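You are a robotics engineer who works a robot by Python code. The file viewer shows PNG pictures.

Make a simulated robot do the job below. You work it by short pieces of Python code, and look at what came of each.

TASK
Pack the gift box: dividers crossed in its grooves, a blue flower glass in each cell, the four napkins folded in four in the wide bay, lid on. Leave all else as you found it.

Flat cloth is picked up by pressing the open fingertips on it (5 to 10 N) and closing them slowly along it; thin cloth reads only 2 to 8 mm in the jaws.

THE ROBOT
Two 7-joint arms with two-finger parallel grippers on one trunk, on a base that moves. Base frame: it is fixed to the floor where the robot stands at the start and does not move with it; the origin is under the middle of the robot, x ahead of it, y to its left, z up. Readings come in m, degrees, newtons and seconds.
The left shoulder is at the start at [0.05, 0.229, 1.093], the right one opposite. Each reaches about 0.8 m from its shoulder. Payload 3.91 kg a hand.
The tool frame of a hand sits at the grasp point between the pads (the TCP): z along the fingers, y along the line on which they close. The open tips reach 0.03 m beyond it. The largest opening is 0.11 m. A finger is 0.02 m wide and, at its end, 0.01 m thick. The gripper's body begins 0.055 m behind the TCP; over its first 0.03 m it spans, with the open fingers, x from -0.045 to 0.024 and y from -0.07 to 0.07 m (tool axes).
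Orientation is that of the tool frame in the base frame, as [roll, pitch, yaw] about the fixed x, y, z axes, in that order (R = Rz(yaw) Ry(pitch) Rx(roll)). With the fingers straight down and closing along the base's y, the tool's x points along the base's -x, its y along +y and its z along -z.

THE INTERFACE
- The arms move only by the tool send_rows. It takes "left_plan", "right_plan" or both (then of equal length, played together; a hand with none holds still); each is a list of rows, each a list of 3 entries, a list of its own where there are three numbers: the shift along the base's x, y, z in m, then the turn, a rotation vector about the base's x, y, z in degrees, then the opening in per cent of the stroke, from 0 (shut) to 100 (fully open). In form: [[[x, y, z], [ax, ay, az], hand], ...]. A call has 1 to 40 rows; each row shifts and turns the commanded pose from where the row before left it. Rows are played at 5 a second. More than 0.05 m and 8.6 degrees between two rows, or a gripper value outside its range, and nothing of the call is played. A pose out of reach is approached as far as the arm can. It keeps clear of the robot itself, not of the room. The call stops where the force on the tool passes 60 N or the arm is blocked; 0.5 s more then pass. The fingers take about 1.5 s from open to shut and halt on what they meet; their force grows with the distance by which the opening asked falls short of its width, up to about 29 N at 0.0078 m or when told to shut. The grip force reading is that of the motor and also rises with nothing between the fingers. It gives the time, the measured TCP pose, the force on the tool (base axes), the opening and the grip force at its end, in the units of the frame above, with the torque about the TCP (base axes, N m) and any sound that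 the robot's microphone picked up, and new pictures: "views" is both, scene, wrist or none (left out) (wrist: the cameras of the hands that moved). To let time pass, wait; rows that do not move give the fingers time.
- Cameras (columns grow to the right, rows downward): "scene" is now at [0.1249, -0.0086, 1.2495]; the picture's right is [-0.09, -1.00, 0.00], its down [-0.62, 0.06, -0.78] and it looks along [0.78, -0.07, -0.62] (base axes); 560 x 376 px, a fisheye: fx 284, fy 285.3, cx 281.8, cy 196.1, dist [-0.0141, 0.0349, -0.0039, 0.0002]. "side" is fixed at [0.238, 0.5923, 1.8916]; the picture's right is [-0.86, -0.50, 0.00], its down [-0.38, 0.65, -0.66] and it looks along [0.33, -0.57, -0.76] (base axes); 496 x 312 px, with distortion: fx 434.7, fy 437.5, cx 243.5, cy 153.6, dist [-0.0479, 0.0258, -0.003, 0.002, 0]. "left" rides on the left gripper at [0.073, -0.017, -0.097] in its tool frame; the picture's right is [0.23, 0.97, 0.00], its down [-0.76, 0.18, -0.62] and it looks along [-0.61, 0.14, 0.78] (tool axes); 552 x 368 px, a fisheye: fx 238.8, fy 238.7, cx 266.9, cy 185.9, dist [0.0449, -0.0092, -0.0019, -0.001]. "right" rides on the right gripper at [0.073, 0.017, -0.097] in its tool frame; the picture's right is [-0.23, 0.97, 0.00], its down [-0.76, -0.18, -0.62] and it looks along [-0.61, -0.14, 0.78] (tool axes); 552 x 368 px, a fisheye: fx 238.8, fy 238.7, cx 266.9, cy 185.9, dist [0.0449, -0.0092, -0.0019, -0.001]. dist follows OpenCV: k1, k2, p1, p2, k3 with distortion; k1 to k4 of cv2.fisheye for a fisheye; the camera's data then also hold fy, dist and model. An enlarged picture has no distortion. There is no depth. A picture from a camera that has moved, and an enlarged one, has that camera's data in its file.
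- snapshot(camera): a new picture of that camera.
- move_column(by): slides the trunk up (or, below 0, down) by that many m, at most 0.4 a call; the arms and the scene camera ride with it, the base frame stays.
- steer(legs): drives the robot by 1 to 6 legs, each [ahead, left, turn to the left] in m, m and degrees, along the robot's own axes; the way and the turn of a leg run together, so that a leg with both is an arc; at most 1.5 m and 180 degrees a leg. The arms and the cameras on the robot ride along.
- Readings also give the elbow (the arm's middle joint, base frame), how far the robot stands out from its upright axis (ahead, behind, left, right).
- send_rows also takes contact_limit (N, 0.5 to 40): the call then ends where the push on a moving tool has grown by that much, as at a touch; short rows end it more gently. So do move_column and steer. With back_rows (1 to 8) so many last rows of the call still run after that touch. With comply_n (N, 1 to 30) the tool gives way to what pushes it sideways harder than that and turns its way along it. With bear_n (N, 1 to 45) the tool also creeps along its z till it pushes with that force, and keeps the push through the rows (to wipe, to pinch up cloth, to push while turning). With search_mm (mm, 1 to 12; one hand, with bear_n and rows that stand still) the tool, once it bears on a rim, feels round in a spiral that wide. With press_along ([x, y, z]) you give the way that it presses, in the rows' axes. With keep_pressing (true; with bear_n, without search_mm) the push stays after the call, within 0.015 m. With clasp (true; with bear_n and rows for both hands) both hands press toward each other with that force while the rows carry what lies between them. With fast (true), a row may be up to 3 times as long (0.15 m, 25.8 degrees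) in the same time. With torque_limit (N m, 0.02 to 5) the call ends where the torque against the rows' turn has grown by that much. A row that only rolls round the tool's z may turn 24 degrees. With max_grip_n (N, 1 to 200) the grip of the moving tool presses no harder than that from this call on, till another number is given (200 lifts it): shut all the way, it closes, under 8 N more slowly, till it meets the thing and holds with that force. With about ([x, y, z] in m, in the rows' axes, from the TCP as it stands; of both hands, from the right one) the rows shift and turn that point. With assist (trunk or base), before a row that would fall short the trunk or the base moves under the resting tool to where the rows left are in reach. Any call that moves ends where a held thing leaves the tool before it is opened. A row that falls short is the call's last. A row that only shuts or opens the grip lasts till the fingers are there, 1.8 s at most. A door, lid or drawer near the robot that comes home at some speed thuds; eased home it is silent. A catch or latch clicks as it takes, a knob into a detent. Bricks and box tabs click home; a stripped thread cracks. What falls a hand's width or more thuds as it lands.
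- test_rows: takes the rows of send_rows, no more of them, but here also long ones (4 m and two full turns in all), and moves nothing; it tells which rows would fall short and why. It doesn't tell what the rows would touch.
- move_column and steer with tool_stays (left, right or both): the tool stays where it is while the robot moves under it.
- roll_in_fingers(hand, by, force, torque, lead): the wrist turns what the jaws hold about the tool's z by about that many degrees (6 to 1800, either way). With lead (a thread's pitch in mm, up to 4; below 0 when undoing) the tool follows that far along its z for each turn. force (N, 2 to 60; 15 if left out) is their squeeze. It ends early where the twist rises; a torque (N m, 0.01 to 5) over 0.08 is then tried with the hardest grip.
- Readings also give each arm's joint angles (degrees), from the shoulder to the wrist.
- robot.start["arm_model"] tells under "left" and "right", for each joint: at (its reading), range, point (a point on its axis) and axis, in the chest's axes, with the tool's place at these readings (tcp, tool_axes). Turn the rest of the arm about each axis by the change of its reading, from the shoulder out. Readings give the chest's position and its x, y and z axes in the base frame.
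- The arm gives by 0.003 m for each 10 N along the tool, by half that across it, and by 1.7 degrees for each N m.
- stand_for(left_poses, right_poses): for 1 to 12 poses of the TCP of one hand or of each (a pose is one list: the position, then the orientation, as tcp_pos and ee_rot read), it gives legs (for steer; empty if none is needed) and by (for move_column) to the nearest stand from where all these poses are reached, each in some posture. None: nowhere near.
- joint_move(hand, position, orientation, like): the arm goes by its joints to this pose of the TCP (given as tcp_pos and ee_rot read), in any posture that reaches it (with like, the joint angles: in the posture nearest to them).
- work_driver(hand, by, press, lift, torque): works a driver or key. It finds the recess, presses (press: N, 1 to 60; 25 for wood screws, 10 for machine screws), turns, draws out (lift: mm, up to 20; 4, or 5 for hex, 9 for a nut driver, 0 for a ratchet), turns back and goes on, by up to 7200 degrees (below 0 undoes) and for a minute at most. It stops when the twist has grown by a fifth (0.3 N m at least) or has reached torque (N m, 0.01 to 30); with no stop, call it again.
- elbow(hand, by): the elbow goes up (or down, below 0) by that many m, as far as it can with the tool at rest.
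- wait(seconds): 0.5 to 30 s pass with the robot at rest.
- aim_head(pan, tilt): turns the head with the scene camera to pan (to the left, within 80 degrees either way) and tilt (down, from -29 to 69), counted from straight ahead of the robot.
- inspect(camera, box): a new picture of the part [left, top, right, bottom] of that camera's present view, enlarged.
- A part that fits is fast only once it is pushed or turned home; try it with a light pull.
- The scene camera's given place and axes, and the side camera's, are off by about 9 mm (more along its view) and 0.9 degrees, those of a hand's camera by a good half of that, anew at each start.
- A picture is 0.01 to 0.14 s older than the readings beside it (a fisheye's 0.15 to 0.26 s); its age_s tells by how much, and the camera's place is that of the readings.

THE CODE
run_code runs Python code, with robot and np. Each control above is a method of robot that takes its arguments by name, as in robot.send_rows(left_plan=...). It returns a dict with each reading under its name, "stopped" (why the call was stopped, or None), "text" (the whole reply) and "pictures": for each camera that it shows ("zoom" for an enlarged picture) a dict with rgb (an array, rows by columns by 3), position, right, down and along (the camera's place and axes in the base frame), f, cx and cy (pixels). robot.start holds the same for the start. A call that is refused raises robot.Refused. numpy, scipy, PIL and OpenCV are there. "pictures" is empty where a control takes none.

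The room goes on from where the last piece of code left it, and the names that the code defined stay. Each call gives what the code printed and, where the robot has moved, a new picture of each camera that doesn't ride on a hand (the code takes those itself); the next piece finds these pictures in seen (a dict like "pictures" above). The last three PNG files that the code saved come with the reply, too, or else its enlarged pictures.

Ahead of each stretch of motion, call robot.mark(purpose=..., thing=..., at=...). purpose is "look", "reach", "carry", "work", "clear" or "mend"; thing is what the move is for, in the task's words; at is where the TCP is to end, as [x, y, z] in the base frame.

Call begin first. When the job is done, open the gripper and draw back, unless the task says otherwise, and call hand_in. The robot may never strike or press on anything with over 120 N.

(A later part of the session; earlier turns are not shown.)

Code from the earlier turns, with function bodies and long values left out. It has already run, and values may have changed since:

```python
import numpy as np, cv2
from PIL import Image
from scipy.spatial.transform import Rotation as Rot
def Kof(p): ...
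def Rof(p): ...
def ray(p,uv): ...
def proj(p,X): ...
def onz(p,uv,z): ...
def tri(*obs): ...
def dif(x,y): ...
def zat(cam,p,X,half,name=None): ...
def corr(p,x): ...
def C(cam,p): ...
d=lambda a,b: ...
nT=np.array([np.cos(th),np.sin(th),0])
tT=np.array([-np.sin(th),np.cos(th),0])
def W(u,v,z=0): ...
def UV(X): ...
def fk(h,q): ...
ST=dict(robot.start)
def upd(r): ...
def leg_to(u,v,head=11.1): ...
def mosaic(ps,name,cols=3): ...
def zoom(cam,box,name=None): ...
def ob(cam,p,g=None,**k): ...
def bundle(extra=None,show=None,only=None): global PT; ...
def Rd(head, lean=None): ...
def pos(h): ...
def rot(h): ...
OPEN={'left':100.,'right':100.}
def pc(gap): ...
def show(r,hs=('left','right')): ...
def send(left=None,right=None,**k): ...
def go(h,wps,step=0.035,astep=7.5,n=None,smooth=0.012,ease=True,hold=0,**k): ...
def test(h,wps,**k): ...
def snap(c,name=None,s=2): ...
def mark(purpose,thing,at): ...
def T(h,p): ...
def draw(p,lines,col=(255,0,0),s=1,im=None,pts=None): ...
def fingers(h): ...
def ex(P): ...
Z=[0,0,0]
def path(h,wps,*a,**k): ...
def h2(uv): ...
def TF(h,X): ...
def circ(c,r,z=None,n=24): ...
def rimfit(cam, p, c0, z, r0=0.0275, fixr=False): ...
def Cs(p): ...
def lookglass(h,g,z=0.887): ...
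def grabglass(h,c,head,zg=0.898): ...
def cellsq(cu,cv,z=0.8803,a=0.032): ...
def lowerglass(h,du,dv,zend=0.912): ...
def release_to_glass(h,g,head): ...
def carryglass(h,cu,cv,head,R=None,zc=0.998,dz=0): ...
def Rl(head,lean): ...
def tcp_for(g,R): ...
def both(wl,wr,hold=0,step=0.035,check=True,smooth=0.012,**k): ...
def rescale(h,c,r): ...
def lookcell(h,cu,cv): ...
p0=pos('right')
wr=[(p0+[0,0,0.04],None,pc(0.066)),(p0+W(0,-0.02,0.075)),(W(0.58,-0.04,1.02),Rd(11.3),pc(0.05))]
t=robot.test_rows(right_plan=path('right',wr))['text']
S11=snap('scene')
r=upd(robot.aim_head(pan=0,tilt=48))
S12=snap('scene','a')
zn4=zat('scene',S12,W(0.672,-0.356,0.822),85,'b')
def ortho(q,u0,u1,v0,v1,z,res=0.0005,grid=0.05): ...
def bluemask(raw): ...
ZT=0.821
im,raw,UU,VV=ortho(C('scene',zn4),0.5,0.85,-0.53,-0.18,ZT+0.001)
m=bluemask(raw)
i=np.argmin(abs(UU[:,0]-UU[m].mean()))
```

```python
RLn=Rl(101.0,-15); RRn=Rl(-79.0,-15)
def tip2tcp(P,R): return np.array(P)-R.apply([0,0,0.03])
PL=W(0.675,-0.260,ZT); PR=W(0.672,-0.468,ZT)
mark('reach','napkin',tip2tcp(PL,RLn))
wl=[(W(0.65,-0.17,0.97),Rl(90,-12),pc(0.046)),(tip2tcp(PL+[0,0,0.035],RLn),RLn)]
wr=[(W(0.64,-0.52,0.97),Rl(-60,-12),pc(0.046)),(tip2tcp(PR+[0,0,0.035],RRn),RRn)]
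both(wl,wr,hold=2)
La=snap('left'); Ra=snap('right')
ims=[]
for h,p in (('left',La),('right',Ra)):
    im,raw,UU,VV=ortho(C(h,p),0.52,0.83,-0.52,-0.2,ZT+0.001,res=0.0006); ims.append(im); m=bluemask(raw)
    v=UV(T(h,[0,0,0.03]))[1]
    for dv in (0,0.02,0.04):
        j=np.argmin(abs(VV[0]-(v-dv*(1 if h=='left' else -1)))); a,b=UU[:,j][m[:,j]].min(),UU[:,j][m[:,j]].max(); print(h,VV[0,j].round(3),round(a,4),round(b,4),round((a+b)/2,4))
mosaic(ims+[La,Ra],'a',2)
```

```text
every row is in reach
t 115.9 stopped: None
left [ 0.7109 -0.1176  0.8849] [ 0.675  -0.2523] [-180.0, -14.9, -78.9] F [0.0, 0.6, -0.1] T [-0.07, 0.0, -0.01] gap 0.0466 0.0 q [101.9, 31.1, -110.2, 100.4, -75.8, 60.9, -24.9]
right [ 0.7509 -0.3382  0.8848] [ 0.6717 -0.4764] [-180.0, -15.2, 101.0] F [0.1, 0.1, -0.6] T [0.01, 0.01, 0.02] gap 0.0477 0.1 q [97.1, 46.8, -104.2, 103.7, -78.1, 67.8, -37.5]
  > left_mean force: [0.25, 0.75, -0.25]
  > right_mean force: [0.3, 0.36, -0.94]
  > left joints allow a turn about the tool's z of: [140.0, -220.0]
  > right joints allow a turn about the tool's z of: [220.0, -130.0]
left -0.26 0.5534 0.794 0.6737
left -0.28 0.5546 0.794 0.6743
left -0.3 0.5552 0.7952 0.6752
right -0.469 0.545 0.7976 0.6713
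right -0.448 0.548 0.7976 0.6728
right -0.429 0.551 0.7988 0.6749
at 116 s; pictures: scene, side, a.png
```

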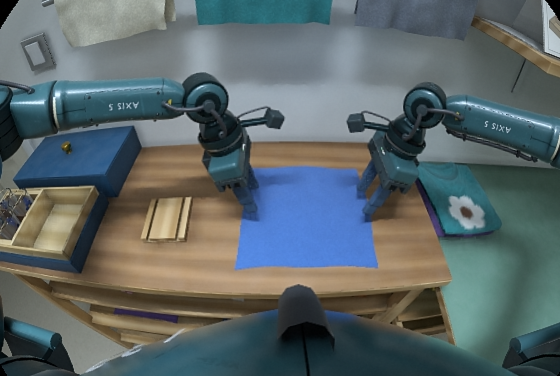

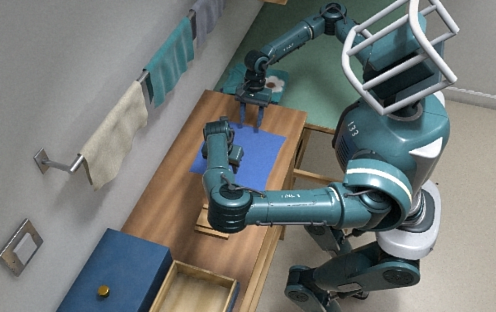

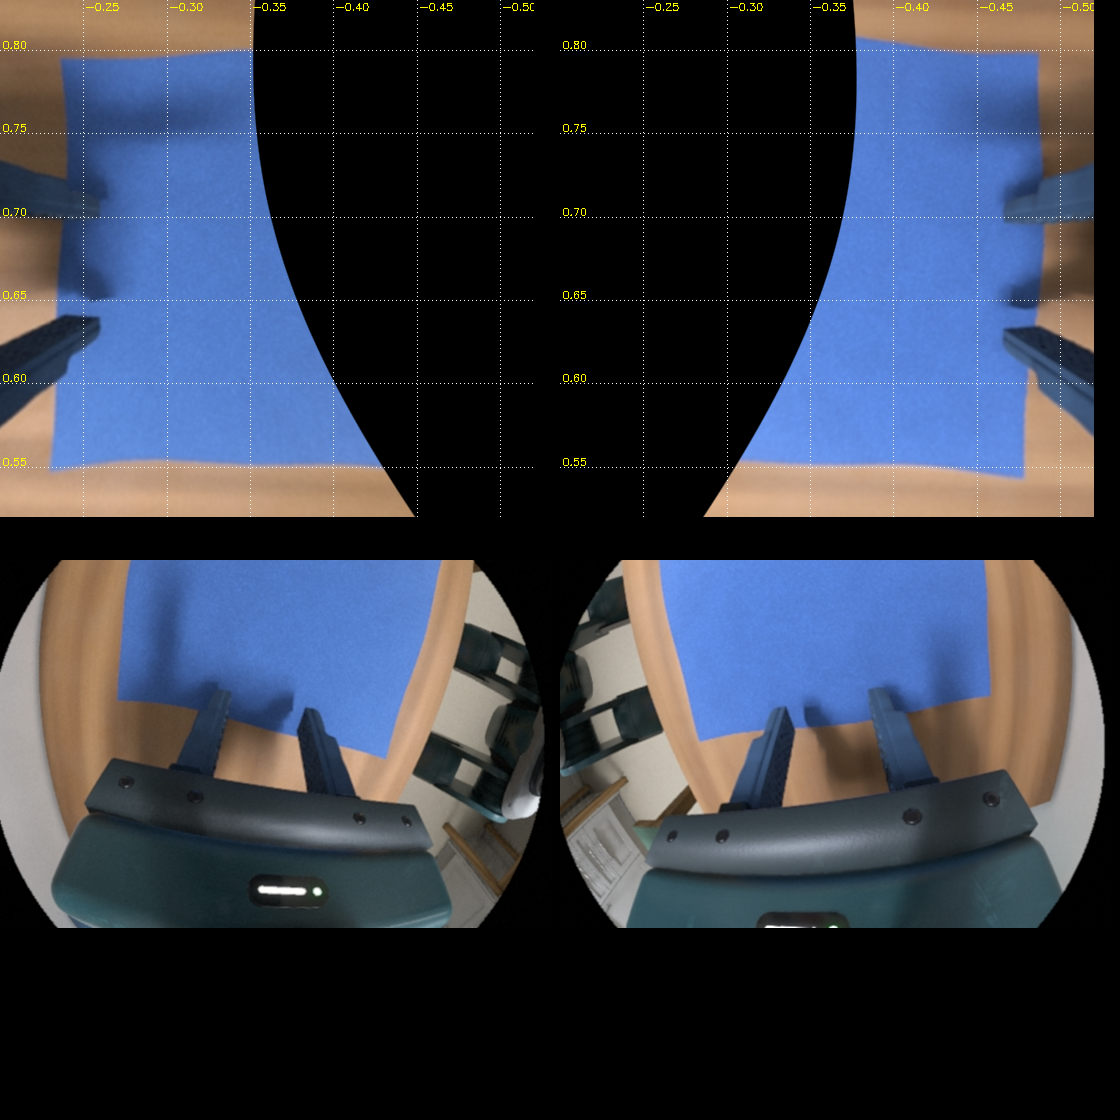

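```python
both([tip2tcp(W(0.6745,-0.259,ZT+0.006),RLn)],[tip2tcp(W(0.672,-0.467,ZT+0.012),RRn)],step=0.015)
g=OPEN['left']
r=send(left=[[Z,Z,g]]*4,right=[[Z,Z,g]]*4,bear_n=6,max_grip_n=200)
for h in('left','right'): print(h,UV(T(h,[0,0,0.03])))
```

```text
every row is in reach
t 116.8 stopped: None
left [ 0.71   -0.1166  0.8558] [ 0.6743 -0.2511] [-180.0, -14.9, -78.9] F [-0.1, 0.5, 0.0] T [-0.07, 0.0, -0.01] gap 0.0466 0.0 q [99.8, 30.4, -112.9, 100.0, -77.8, 57.4, -25.0]
right [ 0.7507 -0.3358  0.862 ] [ 0.672 -0.474] [-180.0, -15.1, 101.1] F [0.2, 0.0, -0.7] T [0.0, 0.01, 0.02] gap 0.0477 0.1 q [94.6, 46.1, -105.2, 103.1, -80.1, 65.5, -37.5]
  > left joints allow a turn about the tool's z of: [140.0, -220.0]
  > right joints allow a turn about the tool's z of: [210.0, -130.0]
t 118.2 stopped: None
left [ 0.711  -0.1178  0.8531] [ 0.675  -0.2525] [-179.9, -15.0, -78.9] F [0.4, 0.9, 5.9] T [-0.08, 0.08, 0.0] gap 0.0462 0.1 q [99.4, 30.1, -112.9, 99.6, -78.1, 57.0, -24.9]
right [ 0.7503 -0.3335  0.8538] [ 0.6721 -0.4717] [179.8, -15.2, 101.1] F [0.1, -0.2, 3.8] T [-0.03, 0.04, 0.02] gap 0.0448 0.5 q [93.7, 45.6, -105.5, 102.8, -81.2, 64.4, -37.1]
  > left_mean force: [-0.24, 0.79, 4.03]
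  > right_mean force: [0.23, 0.1, 0.99]
  > left joints allow a turn about the tool's z of: [140.0, -220.0]
  > right joints allow a turn about the tool's z of: [210.0, -130.0]
left [ 0.6751 -0.2602  0.8241]
right [ 0.6722 -0.4638  0.8248]
at 118 s; pictures: scene, side
```

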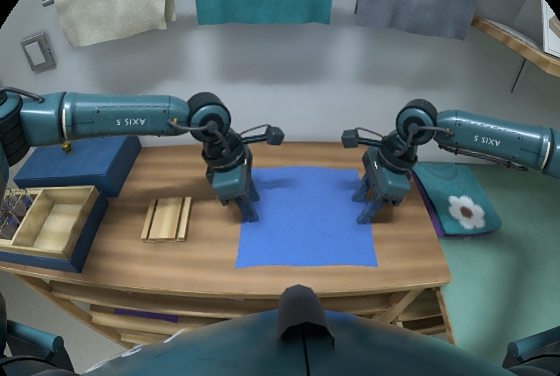

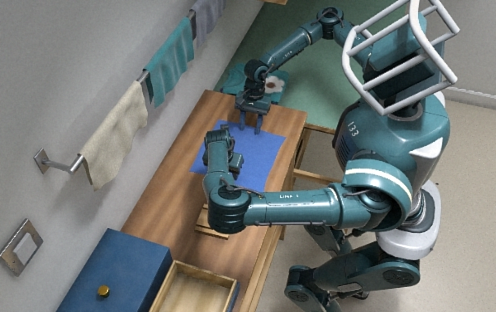

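```python
mark('work','napkin',pos('left'))
rows=[[Z,Z,g]]*2+[[Z,Z,float(x)] for x in np.linspace(g,0,11)[1:]]+[[Z,Z,0]]*2
r=send(left=rows,right=rows,bear_n=7)
La=zoom('left',[170,60,370,260]); Ra=zoom('right',[170,60,370,260]); zn=zat('scene',snap('scene'),W(0.672,-0.36,0.83),85)
mosaic([La,zn,Ra],'a')
```

```text
t 123.2 stopped: None
left [ 0.7109 -0.1182  0.853 ] [ 0.6748 -0.2529] [-179.7, -15.0, -79.3] F [1.2, 0.0, 7.0] T [-0.07, -0.02, 0.0] gap 0.002 28.6 q [99.3, 30.1, -112.8, 99.6, -78.3, 57.0, -25.1]
right [ 0.7503 -0.3319  0.8536] [ 0.6724 -0.4701] [179.8, -15.2, 101.0] F [0.1, -0.2, 7.0] T [-0.04, 0.0, 0.01] gap 0.002 28.7 q [93.5, 45.3, -105.3, 102.6, -81.2, 64.5, -37.0]
  > left_mean force: [-0.54, 0.72, 6.96]
  > right_mean force: [0.03, -0.3, 6.84]
  > left joints allow a turn about the tool's z of: [140.0, -220.0]
  > right joints allow a turn about the tool's z of: [210.0, -130.0]
at 123 s; pictures: scene, side, a.png
```

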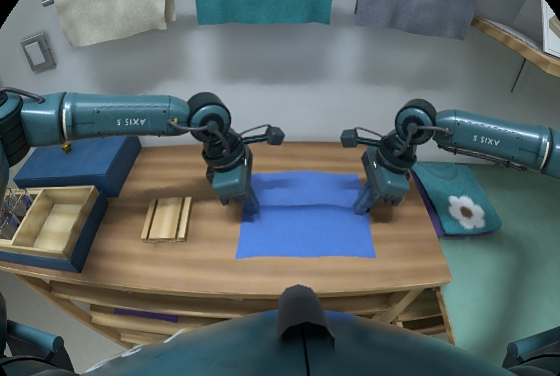

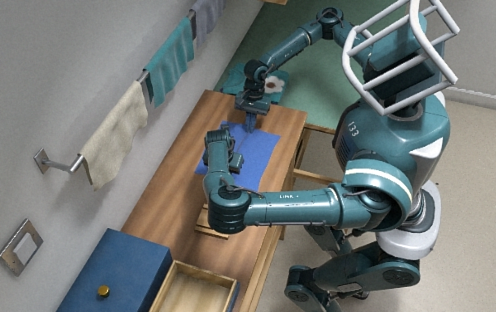

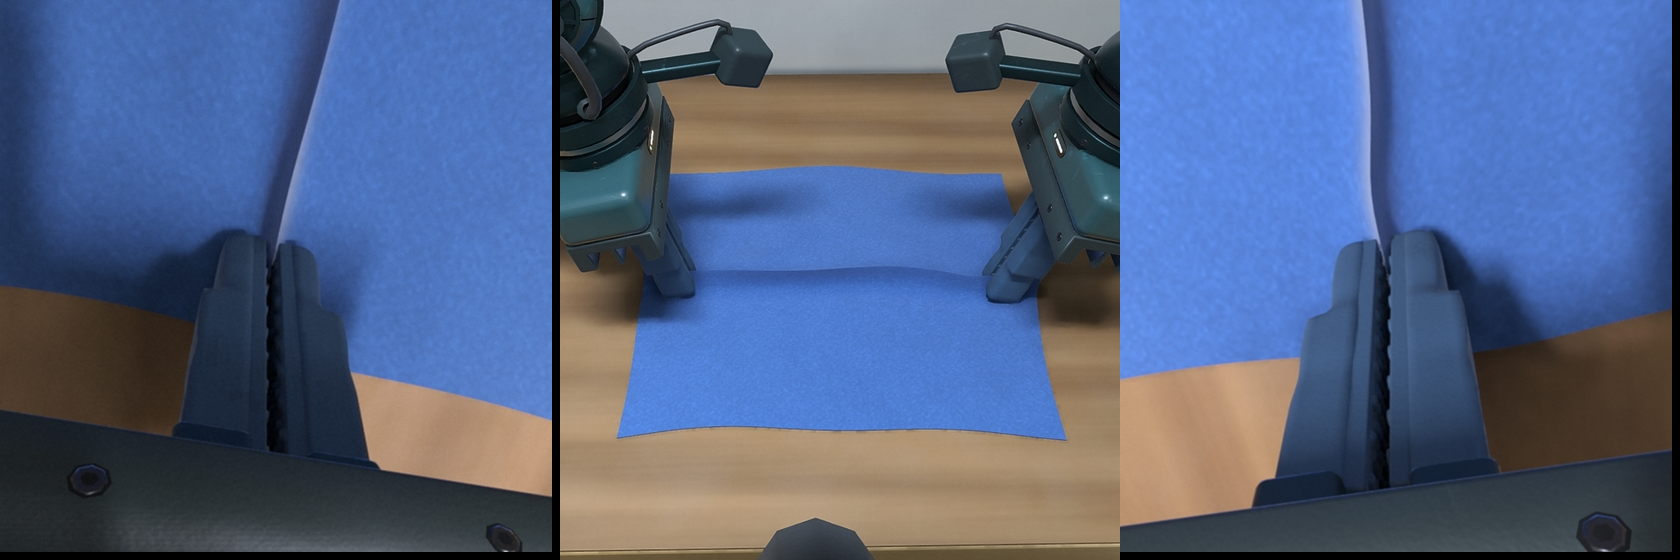

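```python
def tip(h): return UV(T(h,[0,0,0.03]))
a=tip('left'); b=tip('right'); print(a,b)
mark('work','napkin',tip2tcp(W(0.70,a[1],0.95),RLn))
wl=[tip2tcp(W(a[0],a[1],0.86),RLn),tip2tcp(W(a[0]+0.005,a[1]+0.001,0.92),RLn),tip2tcp(W(0.70,a[1]+0.001,0.95),RLn)]
wr=[tip2tcp(W(b[0],b[1],0.86),RRn),tip2tcp(W(b[0]+0.005,b[1]-0.001,0.92),RRn),tip2tcp(W(0.698,b[1]-0.001,0.95),RRn)]
both(wl,wr,step=0.018,hold=3)
La=snap('left'); Ra=snap('right'); zn=zat('scene',snap('scene'),W(0.69,-0.36,0.88),85); zs=zoom('side',[170,90,310,210])
mosaic([La,Ra,zn,zs],'a',2)
```

```text
[ 0.6749 -0.2606  0.824 ] [ 0.6725 -0.4623  0.8246]
every row is in reach
t 125.7 stopped: None
left [ 0.7349 -0.1126  0.9761] [ 0.6995 -0.252 ] [-180.0, -14.8, -79.2] F [0.0, -0.3, -0.1] T [-0.13, 0.0, -0.01] gap 0.002 29.0 q [109.4, 29.7, -104.8, 93.1, -65.9, 71.5, -30.5]
right [ 0.7754 -0.328   0.9751] [ 0.6977 -0.4711] [-179.9, -15.2, 101.0] F [-0.1, 1.3, -0.7] T [0.02, 0.0, 0.0] gap 0.002 28.8 q [104.5, 43.1, -98.5, 95.8, -69.6, 78.7, -39.8]
  > left_mean force: [0.08, -0.37, -0.1]
  > right_mean force: [-0.14, 1.37, -0.6]
  > left joints allow a turn about the tool's z of: [140.0, -230.0]
  > right joints allow a turn about the tool's z of: [230.0, -130.0]
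at 126 s; pictures: scene, side, a.png
```

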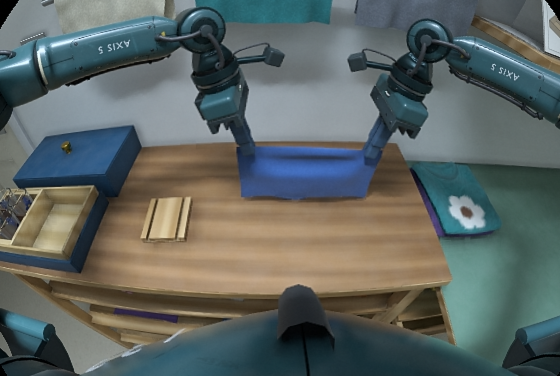

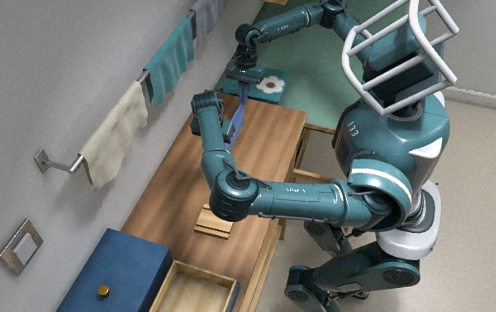

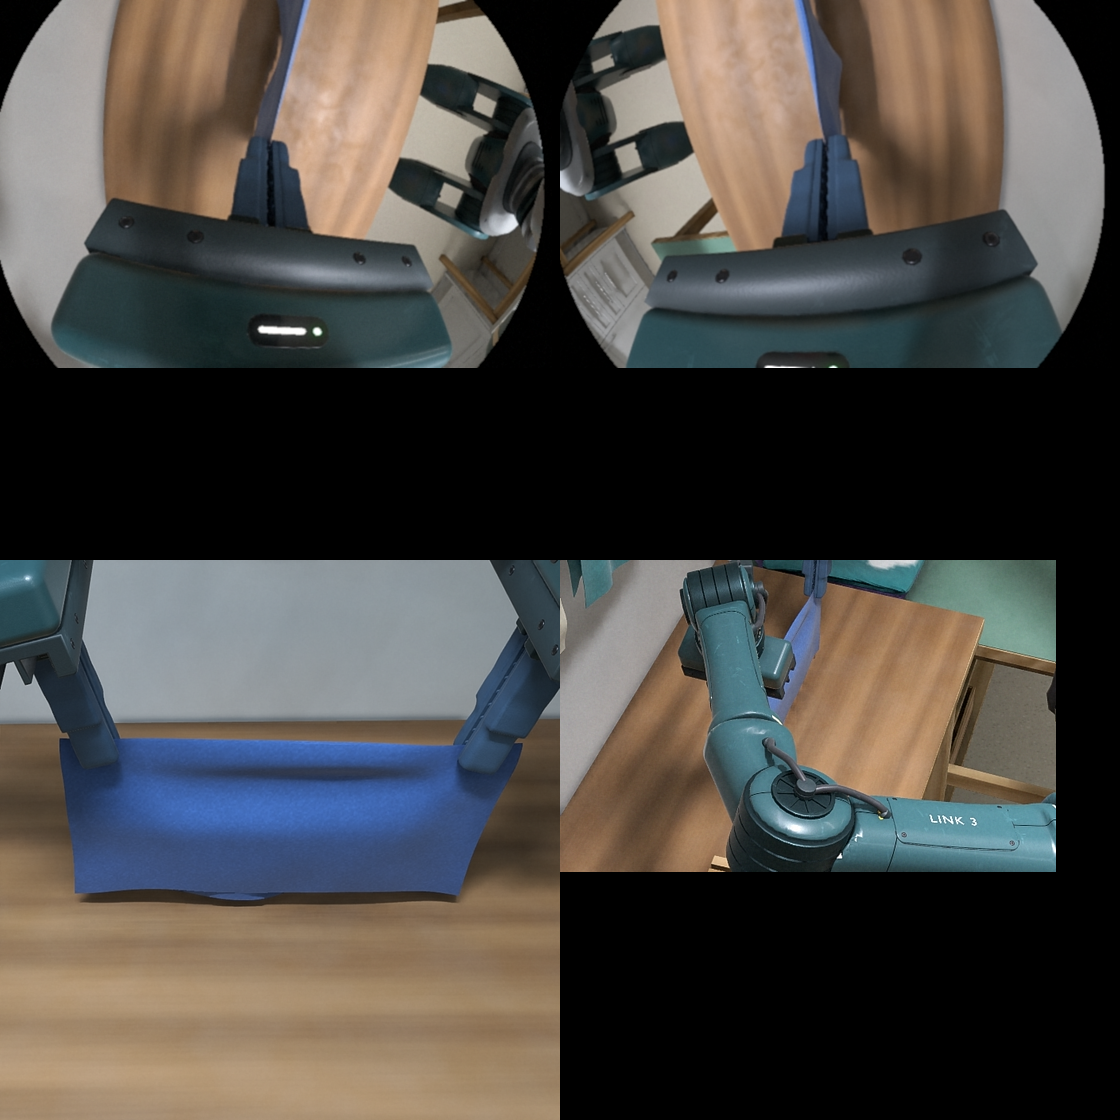

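```python
def roll(R,deg,axis=None): return Rot.from_rotvec(np.radians(-deg)*(tT if axis is None else axis))*R
def laypath(R,v,du=0):
    return [(tip2tcp(W(u+du,v,0.823+hh),roll(R,a)),roll(R,a)) for u,hh,a in [(0.68,0.105,3),(0.625,0.062,15),(0.575,0.024,27),(0.555,0.012,30)]]
wl=laypath(RLn,-0.2605); wr=laypath(RRn,-0.4625,-0.002)
mark('work','napkin',wl[-1][0])
both(wl,wr,step=0.016,hold=2)
La=snap('left'); Ra=snap('right'); zn=zat('scene',snap('scene'),W(0.62,-0.36,0.83),85); zs=zoom('side',[170,90,310,210])
mosaic([La,Ra,zn,zs],'a',2)
```

```text
right hand would fall short: row 13, 14, 15 (row 13: joint 4 at its end (1 is at the shoulder); short by 0.012 m and 2.0 degrees; the last pose is in reach with the trunk moved by 0.1 m; with assist the robot looks for a place from which the rows are in reach)
Traceback (most recent call last):
  File "code68", line 7, in <module>
    both(wl,wr,step=0.016,hold=2)
    ~~~~^^^^^^^^^^^^^^^^^^^^^^^^^
  File "code55", line 10, in both
    t=robot.test_rows(left_plan=a,right_plan=b)['text']; print(t); assert t.startswith('every row is in reach')
                                                                          ~~~~~~~~~~~~^^^^^^^^^^^^^^^^^^^^^^^^^
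AssertionError
at 126 s; pictures: scene, side
```

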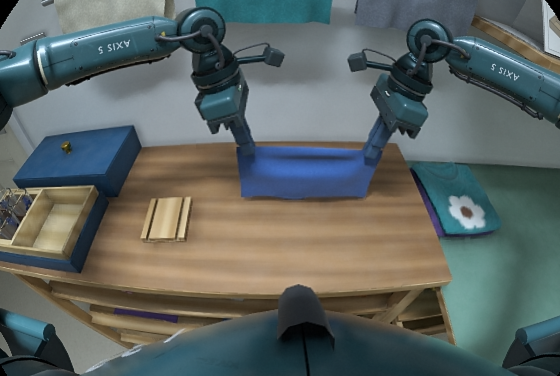

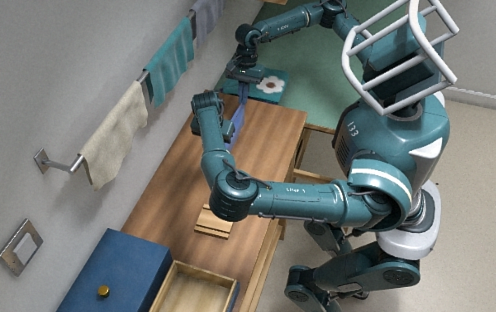

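```python
def laypath(R,v,du=0):
    return [(tip2tcp(W(u+du,v,0.823+hh),roll(R,a)),roll(R,a)) for u,hh,a in [(0.69,0.105,2),(0.64,0.06,11),(0.595,0.022,20),(0.575,0.009,22)]]
wl=laypath(RLn,-0.2605); wr=laypath(RRn,-0.4625,-0.002)
mark('work','napkin',wl[-1][0])
both(wl,wr,step=0.016,hold=2)
La=snap('left'); Ra=snap('right'); zn=zat('scene',snap('scene'),W(0.62,-0.36,0.83),85); zs=zoom('side',[170,90,310,210])
mosaic([La,Ra,zn,zs],'a',2)
```

```text
every row is in reach
t 129.2 stopped: None
left [ 0.6021 -0.1393  0.8585] [ 0.564  -0.2526] [-157.3, -14.1, -84.5] F [0.2, 0.4, 0.2] T [-0.07, 0.07, -0.04] gap 0.002 28.7 q [103.2, 33.6, -119.1, 136.9, -127.0, 59.6, 23.4]
right [ 0.6418 -0.3542  0.8585] [ 0.5616 -0.4711] [157.4, -13.7, 106.6] F [-0.7, 0.0, -0.4] T [0.05, -0.11, -0.01] gap 0.002 28.8 q [93.6, 60.8, -111.3, 141.6, -124.7, 60.2, -3.9]
  > left_mean force: [-0.04, 0.5, 0.11]
  > right_mean force: [-0.95, -0.25, -0.46]
  > left joints allow a turn about the tool's z of: [230.0, -210.0]
  > right joints allow a turn about the tool's z of: [190.0, -180.0]
at 129 s; pictures: scene, side, a.png
```

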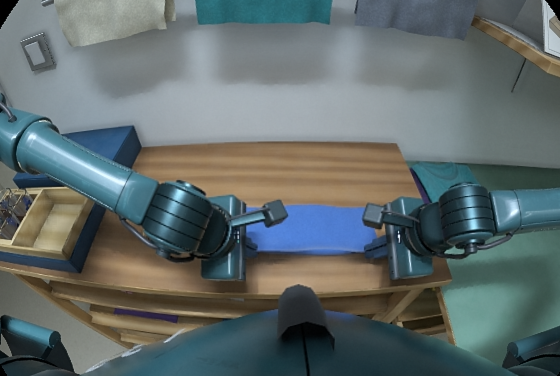

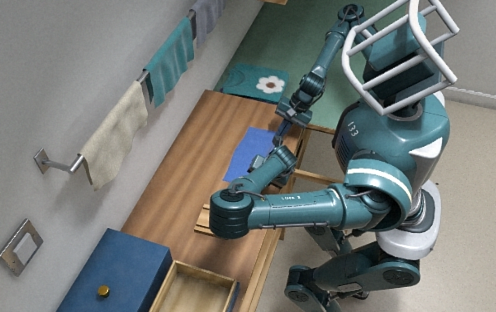

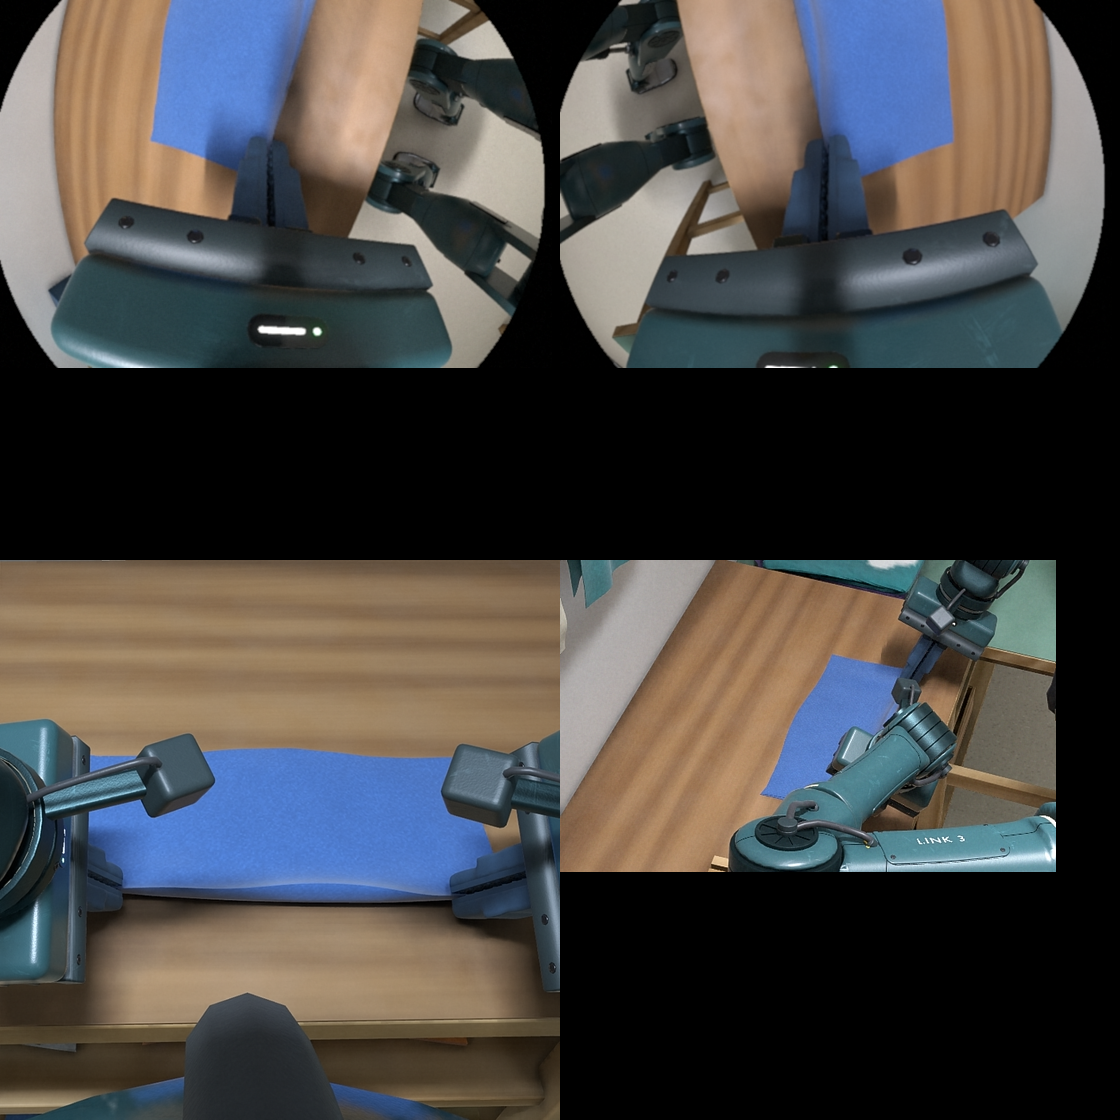

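```python
pl,pr=pos('left'),pos('right')
mark('clear','napkin',pl+W(0,0.05,0.07))
both([(pl+W(-0.007,0,0.003),None,pc(0.018))],[(pr+W(-0.007,0,0.003),None,pc(0.018))],hold=1,check=False)
RN=Rl(11.0,10); RF=Rl(-169.0,10)
pl,pr=pos('left'),pos('right')
wl=[pl+W(0,0.035,0.006),pl+W(0.003,0.05,0.04),(tip2tcp(W(0.585,-0.20,0.90),RN),RN,pc(0.046))]
wr=[pr+W(0,-0.035,0.006),pr+W(0.01,-0.05,0.04),(tip2tcp(W(0.665,-0.53,0.90),RF),RF,pc(0.046))]
both(wl,wr,step=0.025,hold=1)
S13=snap('scene'); zn=zat('scene',S13,W(0.62,-0.36,0.823),75,'b')
im,raw,UU,VV=ortho(C('scene',zn),0.52,0.72,-0.51,-0.21,ZT+0.002,res=0.0004); Image.fromarray(im).save('a.png')
m=bluemask(raw)
for s1,s2 in [(1,1),(1,-1),(-1,1),(-1,-1)]:
    k=np.argmax(np.where(m,s1*UU+s2*VV,-9)); print(s1,s2,UU.flat[k].round(4),VV.flat[k].round(4))
```

```text
t 129.8 stopped: None
left [ 0.5952 -0.1401  0.8608] [ 0.5571 -0.2521] [-157.3, -14.1, -84.5] F [0.1, 0.6, 0.3] T [-0.07, 0.04, -0.04] gap 0.018 0.1 q [104.3, 33.2, -119.5, 138.3, -127.0, 60.0, 25.0]
right [ 0.6348 -0.3553  0.8614] [ 0.5545 -0.4709] [157.2, -13.8, 106.6] F [-1.0, -0.3, -0.2] T [0.04, -0.15, -0.02] gap 0.018 0.0 q [93.8, 61.4, -111.1, 143.3, -125.1, 61.1, -3.0]
  > left joints allow a turn about the tool's z of: [230.0, -210.0]
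  > right joints allow a turn about the tool's z of: [180.0, -190.0]
every row is in reach
t 134.5 stopped: None
left [ 0.6078 -0.0853  0.93  ] [ 0.58   -0.2007] [179.9, 10.0, -169.3] F [0.1, 0.4, 0.3] T [-0.06, 0.03, -0.01] gap 0.047 0.0 q [123.7, 33.9, -120.5, 128.8, -84.4, 65.4, -91.0]
right [ 0.76   -0.3908  0.93  ] [ 0.6705 -0.5298] [-179.8, 10.0, 11.0] F [0.7, 0.2, -0.6] T [-0.04, 0.09, 0.02] gap 0.0464 0.1 q [103.3, 43.6, -104.4, 95.6, -73.2, 90.4, 49.0]
  > left joints allow a turn about the tool's z of: [80.0, -270.0]
  > right joints allow a turn about the tool's z of: [130.0, -220.0]
1 1 0.6852 -0.2408
1 -1 0.678 -0.488
-1 1 0.5684 -0.24
-1 -1 0.5576 -0.4904
at 135 s; pictures: scene, side, b.png, a.png
```

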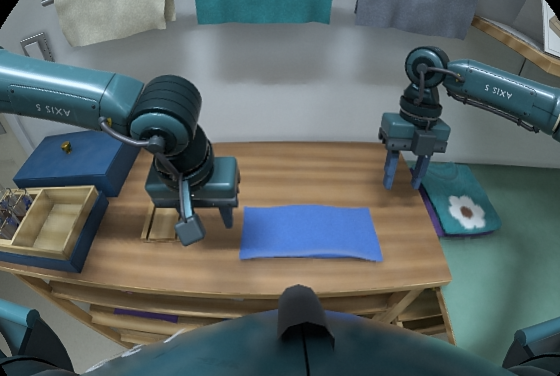

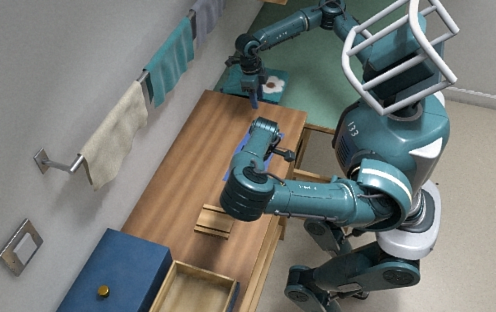

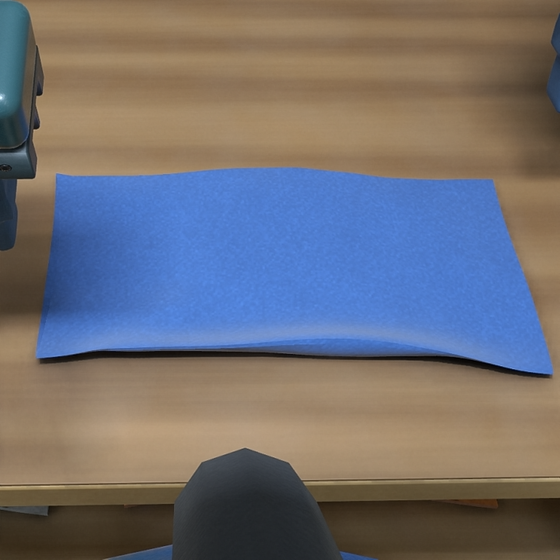

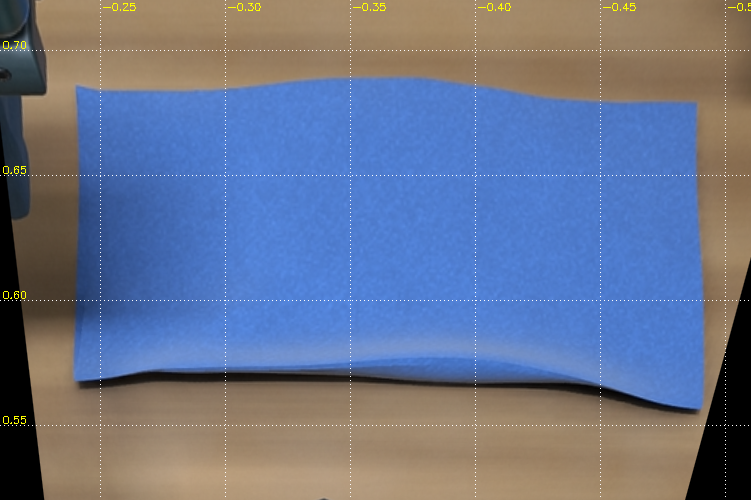

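```python
RN=Rl(11.0,12); RF=Rl(-169.0,12); vm=-0.3648
mark('reach','napkin',tip2tcp(W(0.59,vm,0.825),RN))
wl=[(tip2tcp(W(0.58,vm+0.03,0.875),RN),RN),(tip2tcp(W(0.583,vm,0.855),RN),RN)]
wr=[(tip2tcp(W(0.675,vm-0.03,0.875),RF),RF),(tip2tcp(W(0.672,vm,0.855),RF),RF)]
both(wl,wr,step=0.03,hold=2)
La=snap('left'); Ra=snap('right'); ims=[]
for h,p in (('left',La),('right',Ra)):
    im,raw,UU,VV=ortho(C(h,p),0.52,0.72,-0.51,-0.21,ZT+0.002,res=0.00055); ims.append(im)
zs=zoom('side',[170,60,310,200])
mosaic(ims+[La,zs],'a',2)
```

```text
every row is in reach
t 136.6 stopped: None
left [ 0.6366 -0.2472  0.8841] [ 0.5771 -0.3651] [-179.9, 11.9, -168.8] F [0.1, 0.3, 0.3] T [-0.06, 0.03, -0.01] gap 0.047 0.0 q [114.0, 0.7, -115.4, 108.7, -85.8, 62.6, -74.7]
right [ 0.7355 -0.227   0.884 ] [ 0.678  -0.3644] [179.7, 11.7, 11.0] F [1.2, 0.3, -0.6] T [-0.06, 0.16, 0.01] gap 0.0464 0.1 q [96.4, 16.9, -104.0, 82.3, -71.8, 84.7, 61.4]
  > left_mean force: [0.21, 0.37, 0.22]
  > right_mean force: [1.03, 0.46, -0.47]
  > left joints allow a turn about the tool's z of: [90.0, -250.0]
  > right joints allow a turn about the tool's z of: [130.0, -230.0]
at 137 s; pictures: scene, side, a.png
```

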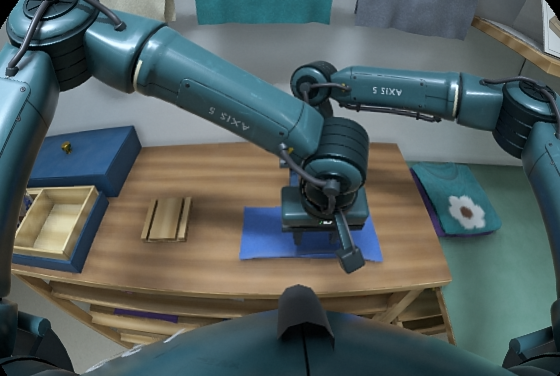

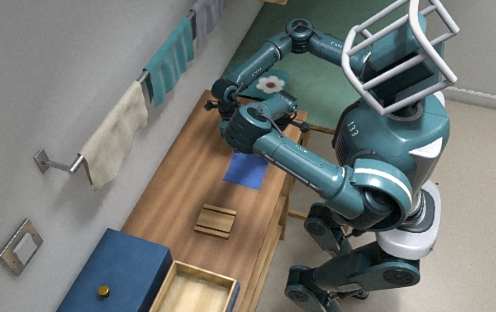

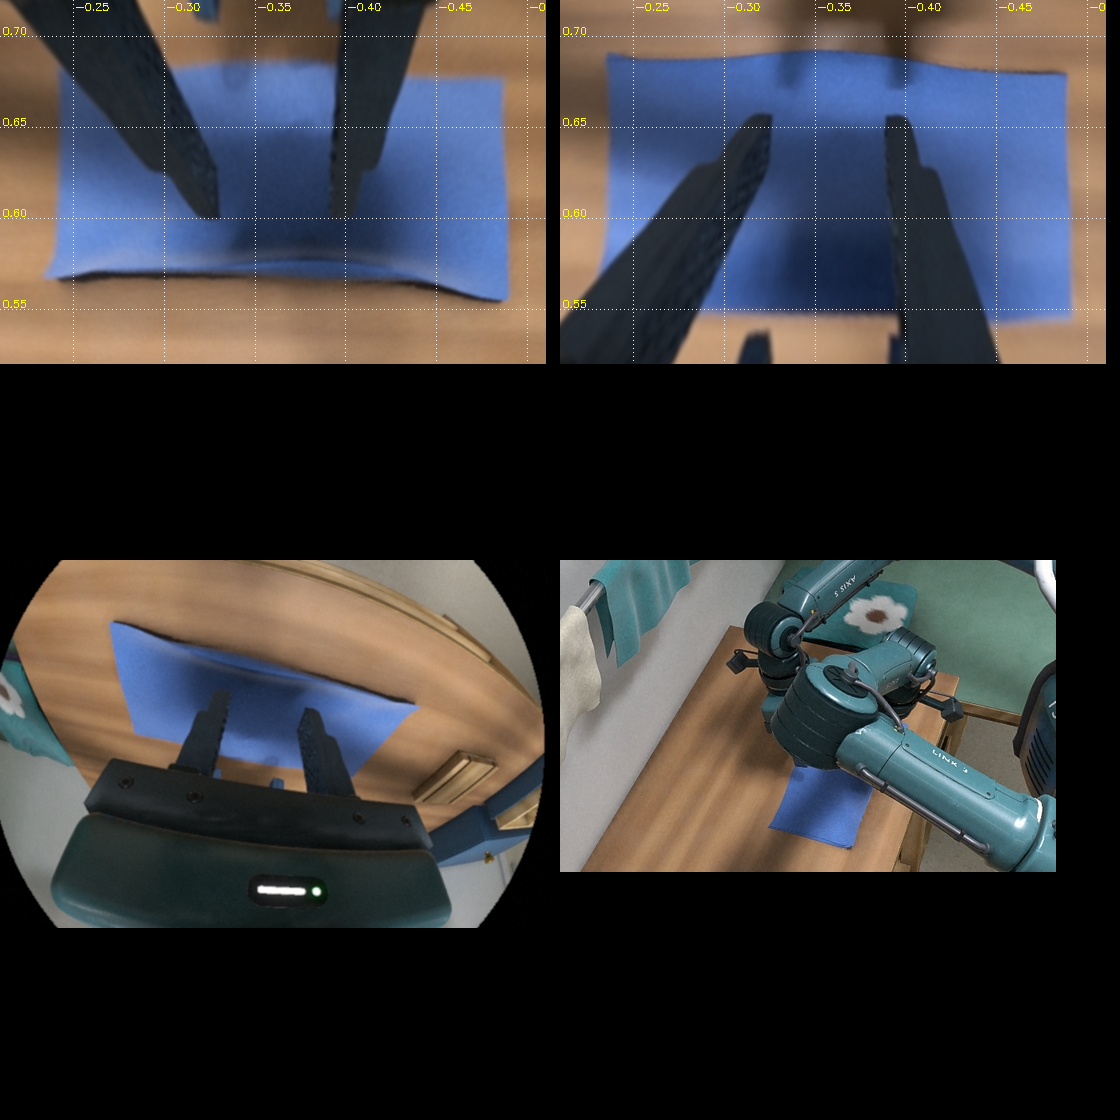

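```python
both([tip2tcp(W(0.589,-0.365,0.829),RN)],[tip2tcp(W(0.664,-0.3635,0.830),RF)],step=0.012)
print(ST['left_force'],ST['right_force'])
assert abs(ST['left_force'][0])<3 and abs(ST['right_force'][0])<4
g=OPEN['left']; mark('work','napkin',pos('left'))
rows=[[Z,Z,g]]*6+[[Z,Z,float(x)] for x in np.linspace(g,0,11)[1:]]+[[Z,Z,0]]*2
r=send(left=rows,right=rows,bear_n=7)
La=zoom('left',[130,30,400,300]); Ra=zoom('right',[130,30,400,300]); zn=zat('scene',snap('scene'),W(0.62,-0.36,0.83),75)
mosaic([La,zn,Ra],'a'); print(tip('left'),tip('right'))
```

```text
every row is in reach
t 137.6 stopped: None
left [ 0.6416 -0.2458  0.858 ] [ 0.5823 -0.3647] [-179.9, 11.8, -168.8] F [0.1, 0.5, 0.3] T [-0.06, 0.03, -0.01] gap 0.047 0.1 q [111.0, -0.4, -118.1, 107.2, -89.0, 60.7, -74.0]
right [ 0.7287 -0.2279  0.8596] [ 0.6712 -0.3639] [179.7, 12.2, 11.0] F [1.1, 0.3, -0.6] T [-0.05, 0.15, 0.02] gap 0.0464 0.1 q [94.2, 16.9, -105.2, 83.1, -73.4, 82.5, 62.1]
  > left joints allow a turn about the tool's z of: [90.0, -250.0]
  > right joints allow a turn about the tool's z of: [130.0, -230.0]
[0.1, 0.5, 0.3] [1.1, 0.3, -0.6]
t 143.5 stopped: None
left [ 0.6432 -0.2456  0.8527] [ 0.5839 -0.3648] [-179.7, 12.1, -169.0] F [-0.7, 1.6, 10.2] T [-0.02, 0.09, -0.04] gap 0.0018 29.1 q [110.2, -0.6, -118.7, 106.7, -90.1, 60.2, -73.9]
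right [ 0.7263 -0.228   0.8545] [ 0.6688 -0.3636] [-179.8, 11.7, 11.3] F [1.1, 1.2, 6.1] T [-0.02, 0.12, 0.04] gap 0.0019 29.0 q [93.5, 17.3, -105.3, 83.9, -74.2, 81.3, 62.2]
  > left_mean force: [-0.1, 0.58, 6.24]
  > right_mean force: [1.35, 0.26, 6.22]
  > left joints allow a turn about the tool's z of: [90.0, -240.0]
  > right joints allow a turn about the tool's z of: [130.0, -230.0]
[ 0.5902 -0.365   0.8234] [ 0.6627 -0.3635  0.8251]
at 144 s; pictures: scene, side, a.png
```

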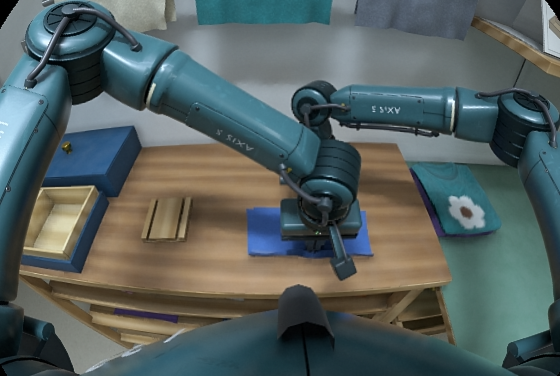

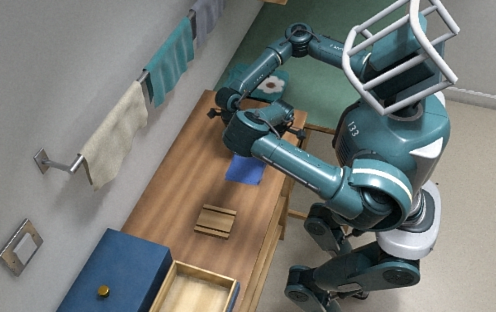

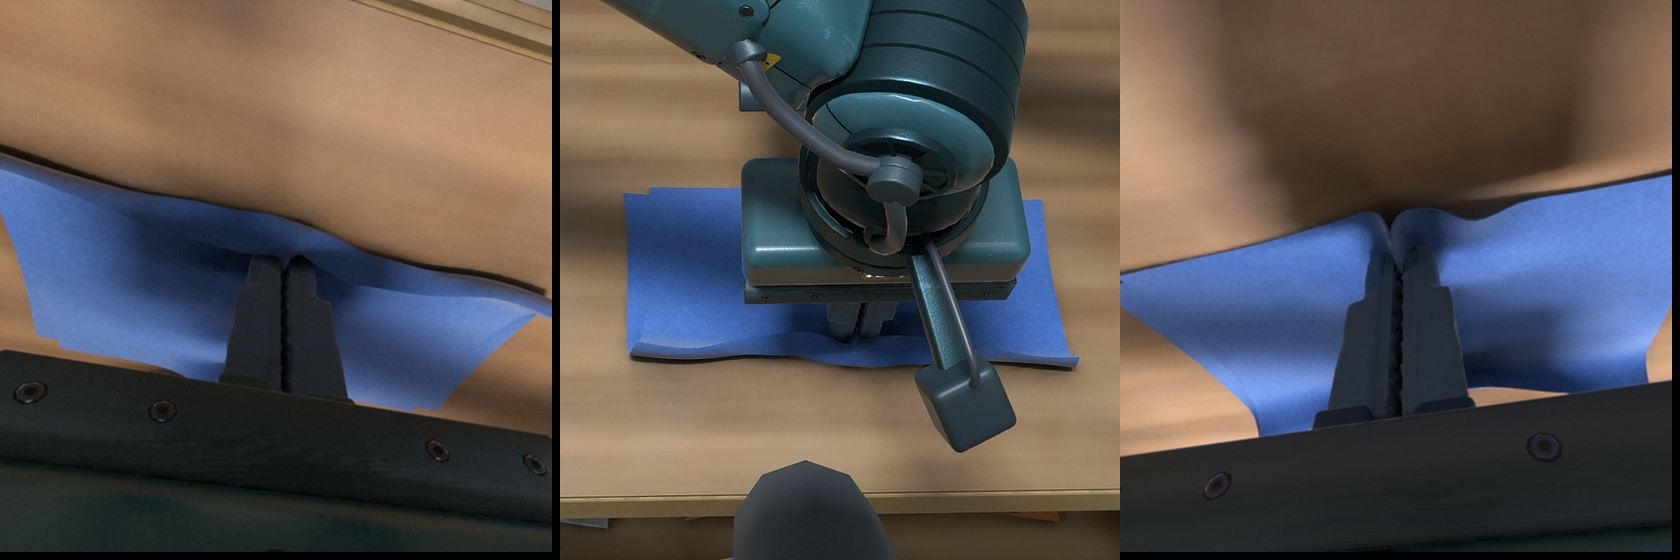

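```python
mark('mend','napkin',pos('left'))
rows=[[Z,Z,float(x)] for x in np.linspace(0,pc(0.047),11)[1:]]+[[Z,Z,pc(0.047)]]
r=send(left=rows,right=rows,bear_n=5)
La=zoom('left',[130,30,400,300]); Ra=zoom('right',[130,30,400,300]); zn=zat('scene',snap('scene'),W(0.62,-0.36,0.83),75)
mosaic([La,zn,Ra],'a'); print(tip('left'),tip('right'))
```

```text
t 147.7 stopped: None
left [ 0.6432 -0.2457  0.8529] [ 0.5839 -0.3649] [-179.6, 12.2, -169.0] F [0.0, -1.0, 6.8] T [0.02, 0.06, 0.01] gap 0.0469 0.0 q [110.2, -0.5, -118.6, 107.0, -90.4, 60.1, -73.6]
right [ 0.7265 -0.2283  0.8546] [ 0.669  -0.3639] [179.8, 11.9, 11.3] F [0.9, 1.2, 3.3] T [0.03, 0.13, 0.01] gap 0.0471 0.0 q [93.6, 17.0, -105.3, 83.7, -74.1, 81.8, 62.2]
  > left_mean force: [0.36, -0.62, 5.42]
  > right_mean force: [0.97, 0.25, 5.28]
  > left joints allow a turn about the tool's z of: [90.0, -240.0]
  > right joints allow a turn about the tool's z of: [130.0, -230.0]
[ 0.5902 -0.3652  0.8236] [ 0.6628 -0.364   0.8252]
at 148 s; pictures: scene, side, a.png
```

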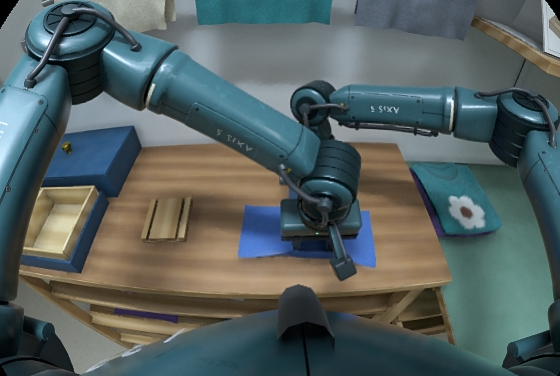

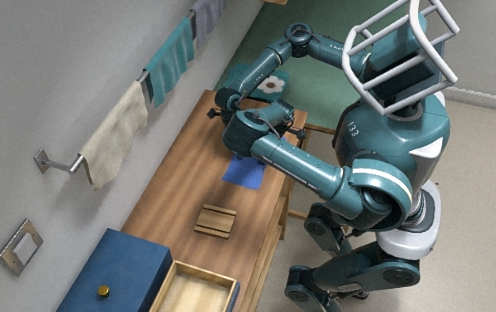

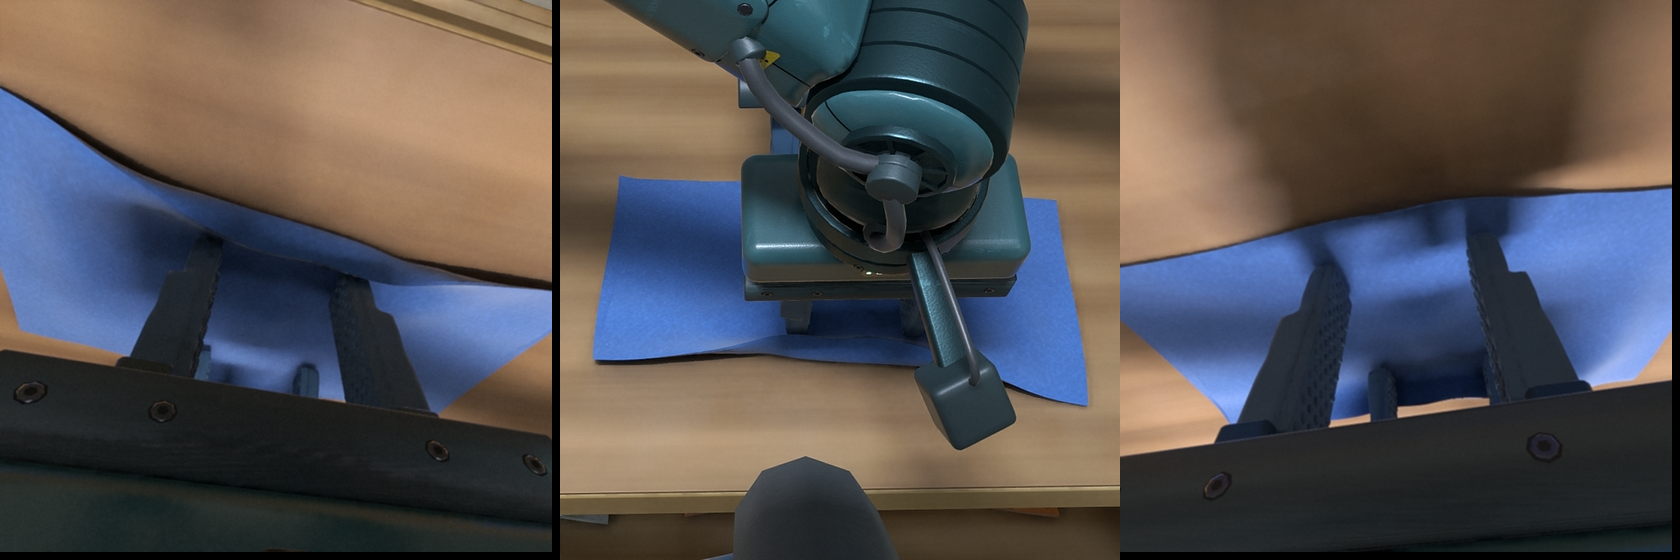

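```python
mark('work','napkin',tip2tcp(W(0.555,-0.365,0.828),RN))
wl=[tip2tcp(W(0.589,-0.365,0.830),RN),tip2tcp(W(0.565,-0.365,0.830),RN),tip2tcp(W(0.548,-0.365,0.830),RN),tip2tcp(W(0.548,-0.38,0.85),RN),tip2tcp(W(0.565,-0.43,0.865),RN)]
wr=[tip2tcp(W(0.663,-0.364,0.835),RF),tip2tcp(W(0.668,-0.37,0.855),RF),tip2tcp(W(0.672,-0.44,0.865),RF)]
both(wl,wr,step=0.012,smooth=0.002,hold=2)
La=snap('left'); Ra=snap('right'); ims=[]
for h,p in (('left',La),('right',Ra)):
    im,raw,UU,VV=ortho(C(h,p),0.52,0.72,-0.52,-0.22,ZT+0.002,res=0.00055); ims.append(im)
zn=zat('scene',snap('scene'),W(0.62,-0.36,0.83),75); zs=zoom('side',[180,110,290,210])
mosaic(ims+[zn,zs],'a',2)
```

```text
every row is in reach
t 150.8 stopped: None
left [ 0.6309 -0.3134  0.8918] [ 0.5588 -0.429 ] [-179.7, 12.1, -169.0] F [-0.1, 0.6, 0.2] T [-0.09, 0.0, -0.01] gap 0.0472 0.0 q [111.8, -9.5, -110.3, 99.4, -83.5, 66.9, -73.2]
right [ 0.7508 -0.3017  0.8917] [ 0.6787 -0.4406] [179.6, 12.0, 11.2] F [1.1, 0.4, -0.4] T [-0.07, 0.16, 0.02] gap 0.0472 0.1 q [97.7, 28.7, -104.2, 88.5, -73.1, 86.7, 55.9]
  > left_mean force: [0.0, 0.66, 0.33]
  > right_mean force: [1.04, 0.29, -0.57]
  > left joints allow a turn about the tool's z of: [90.0, -250.0]
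  > right joints allow a turn about the tool's z of: [120.0, -230.0]
at 151 s; pictures: scene, side, a.png
```

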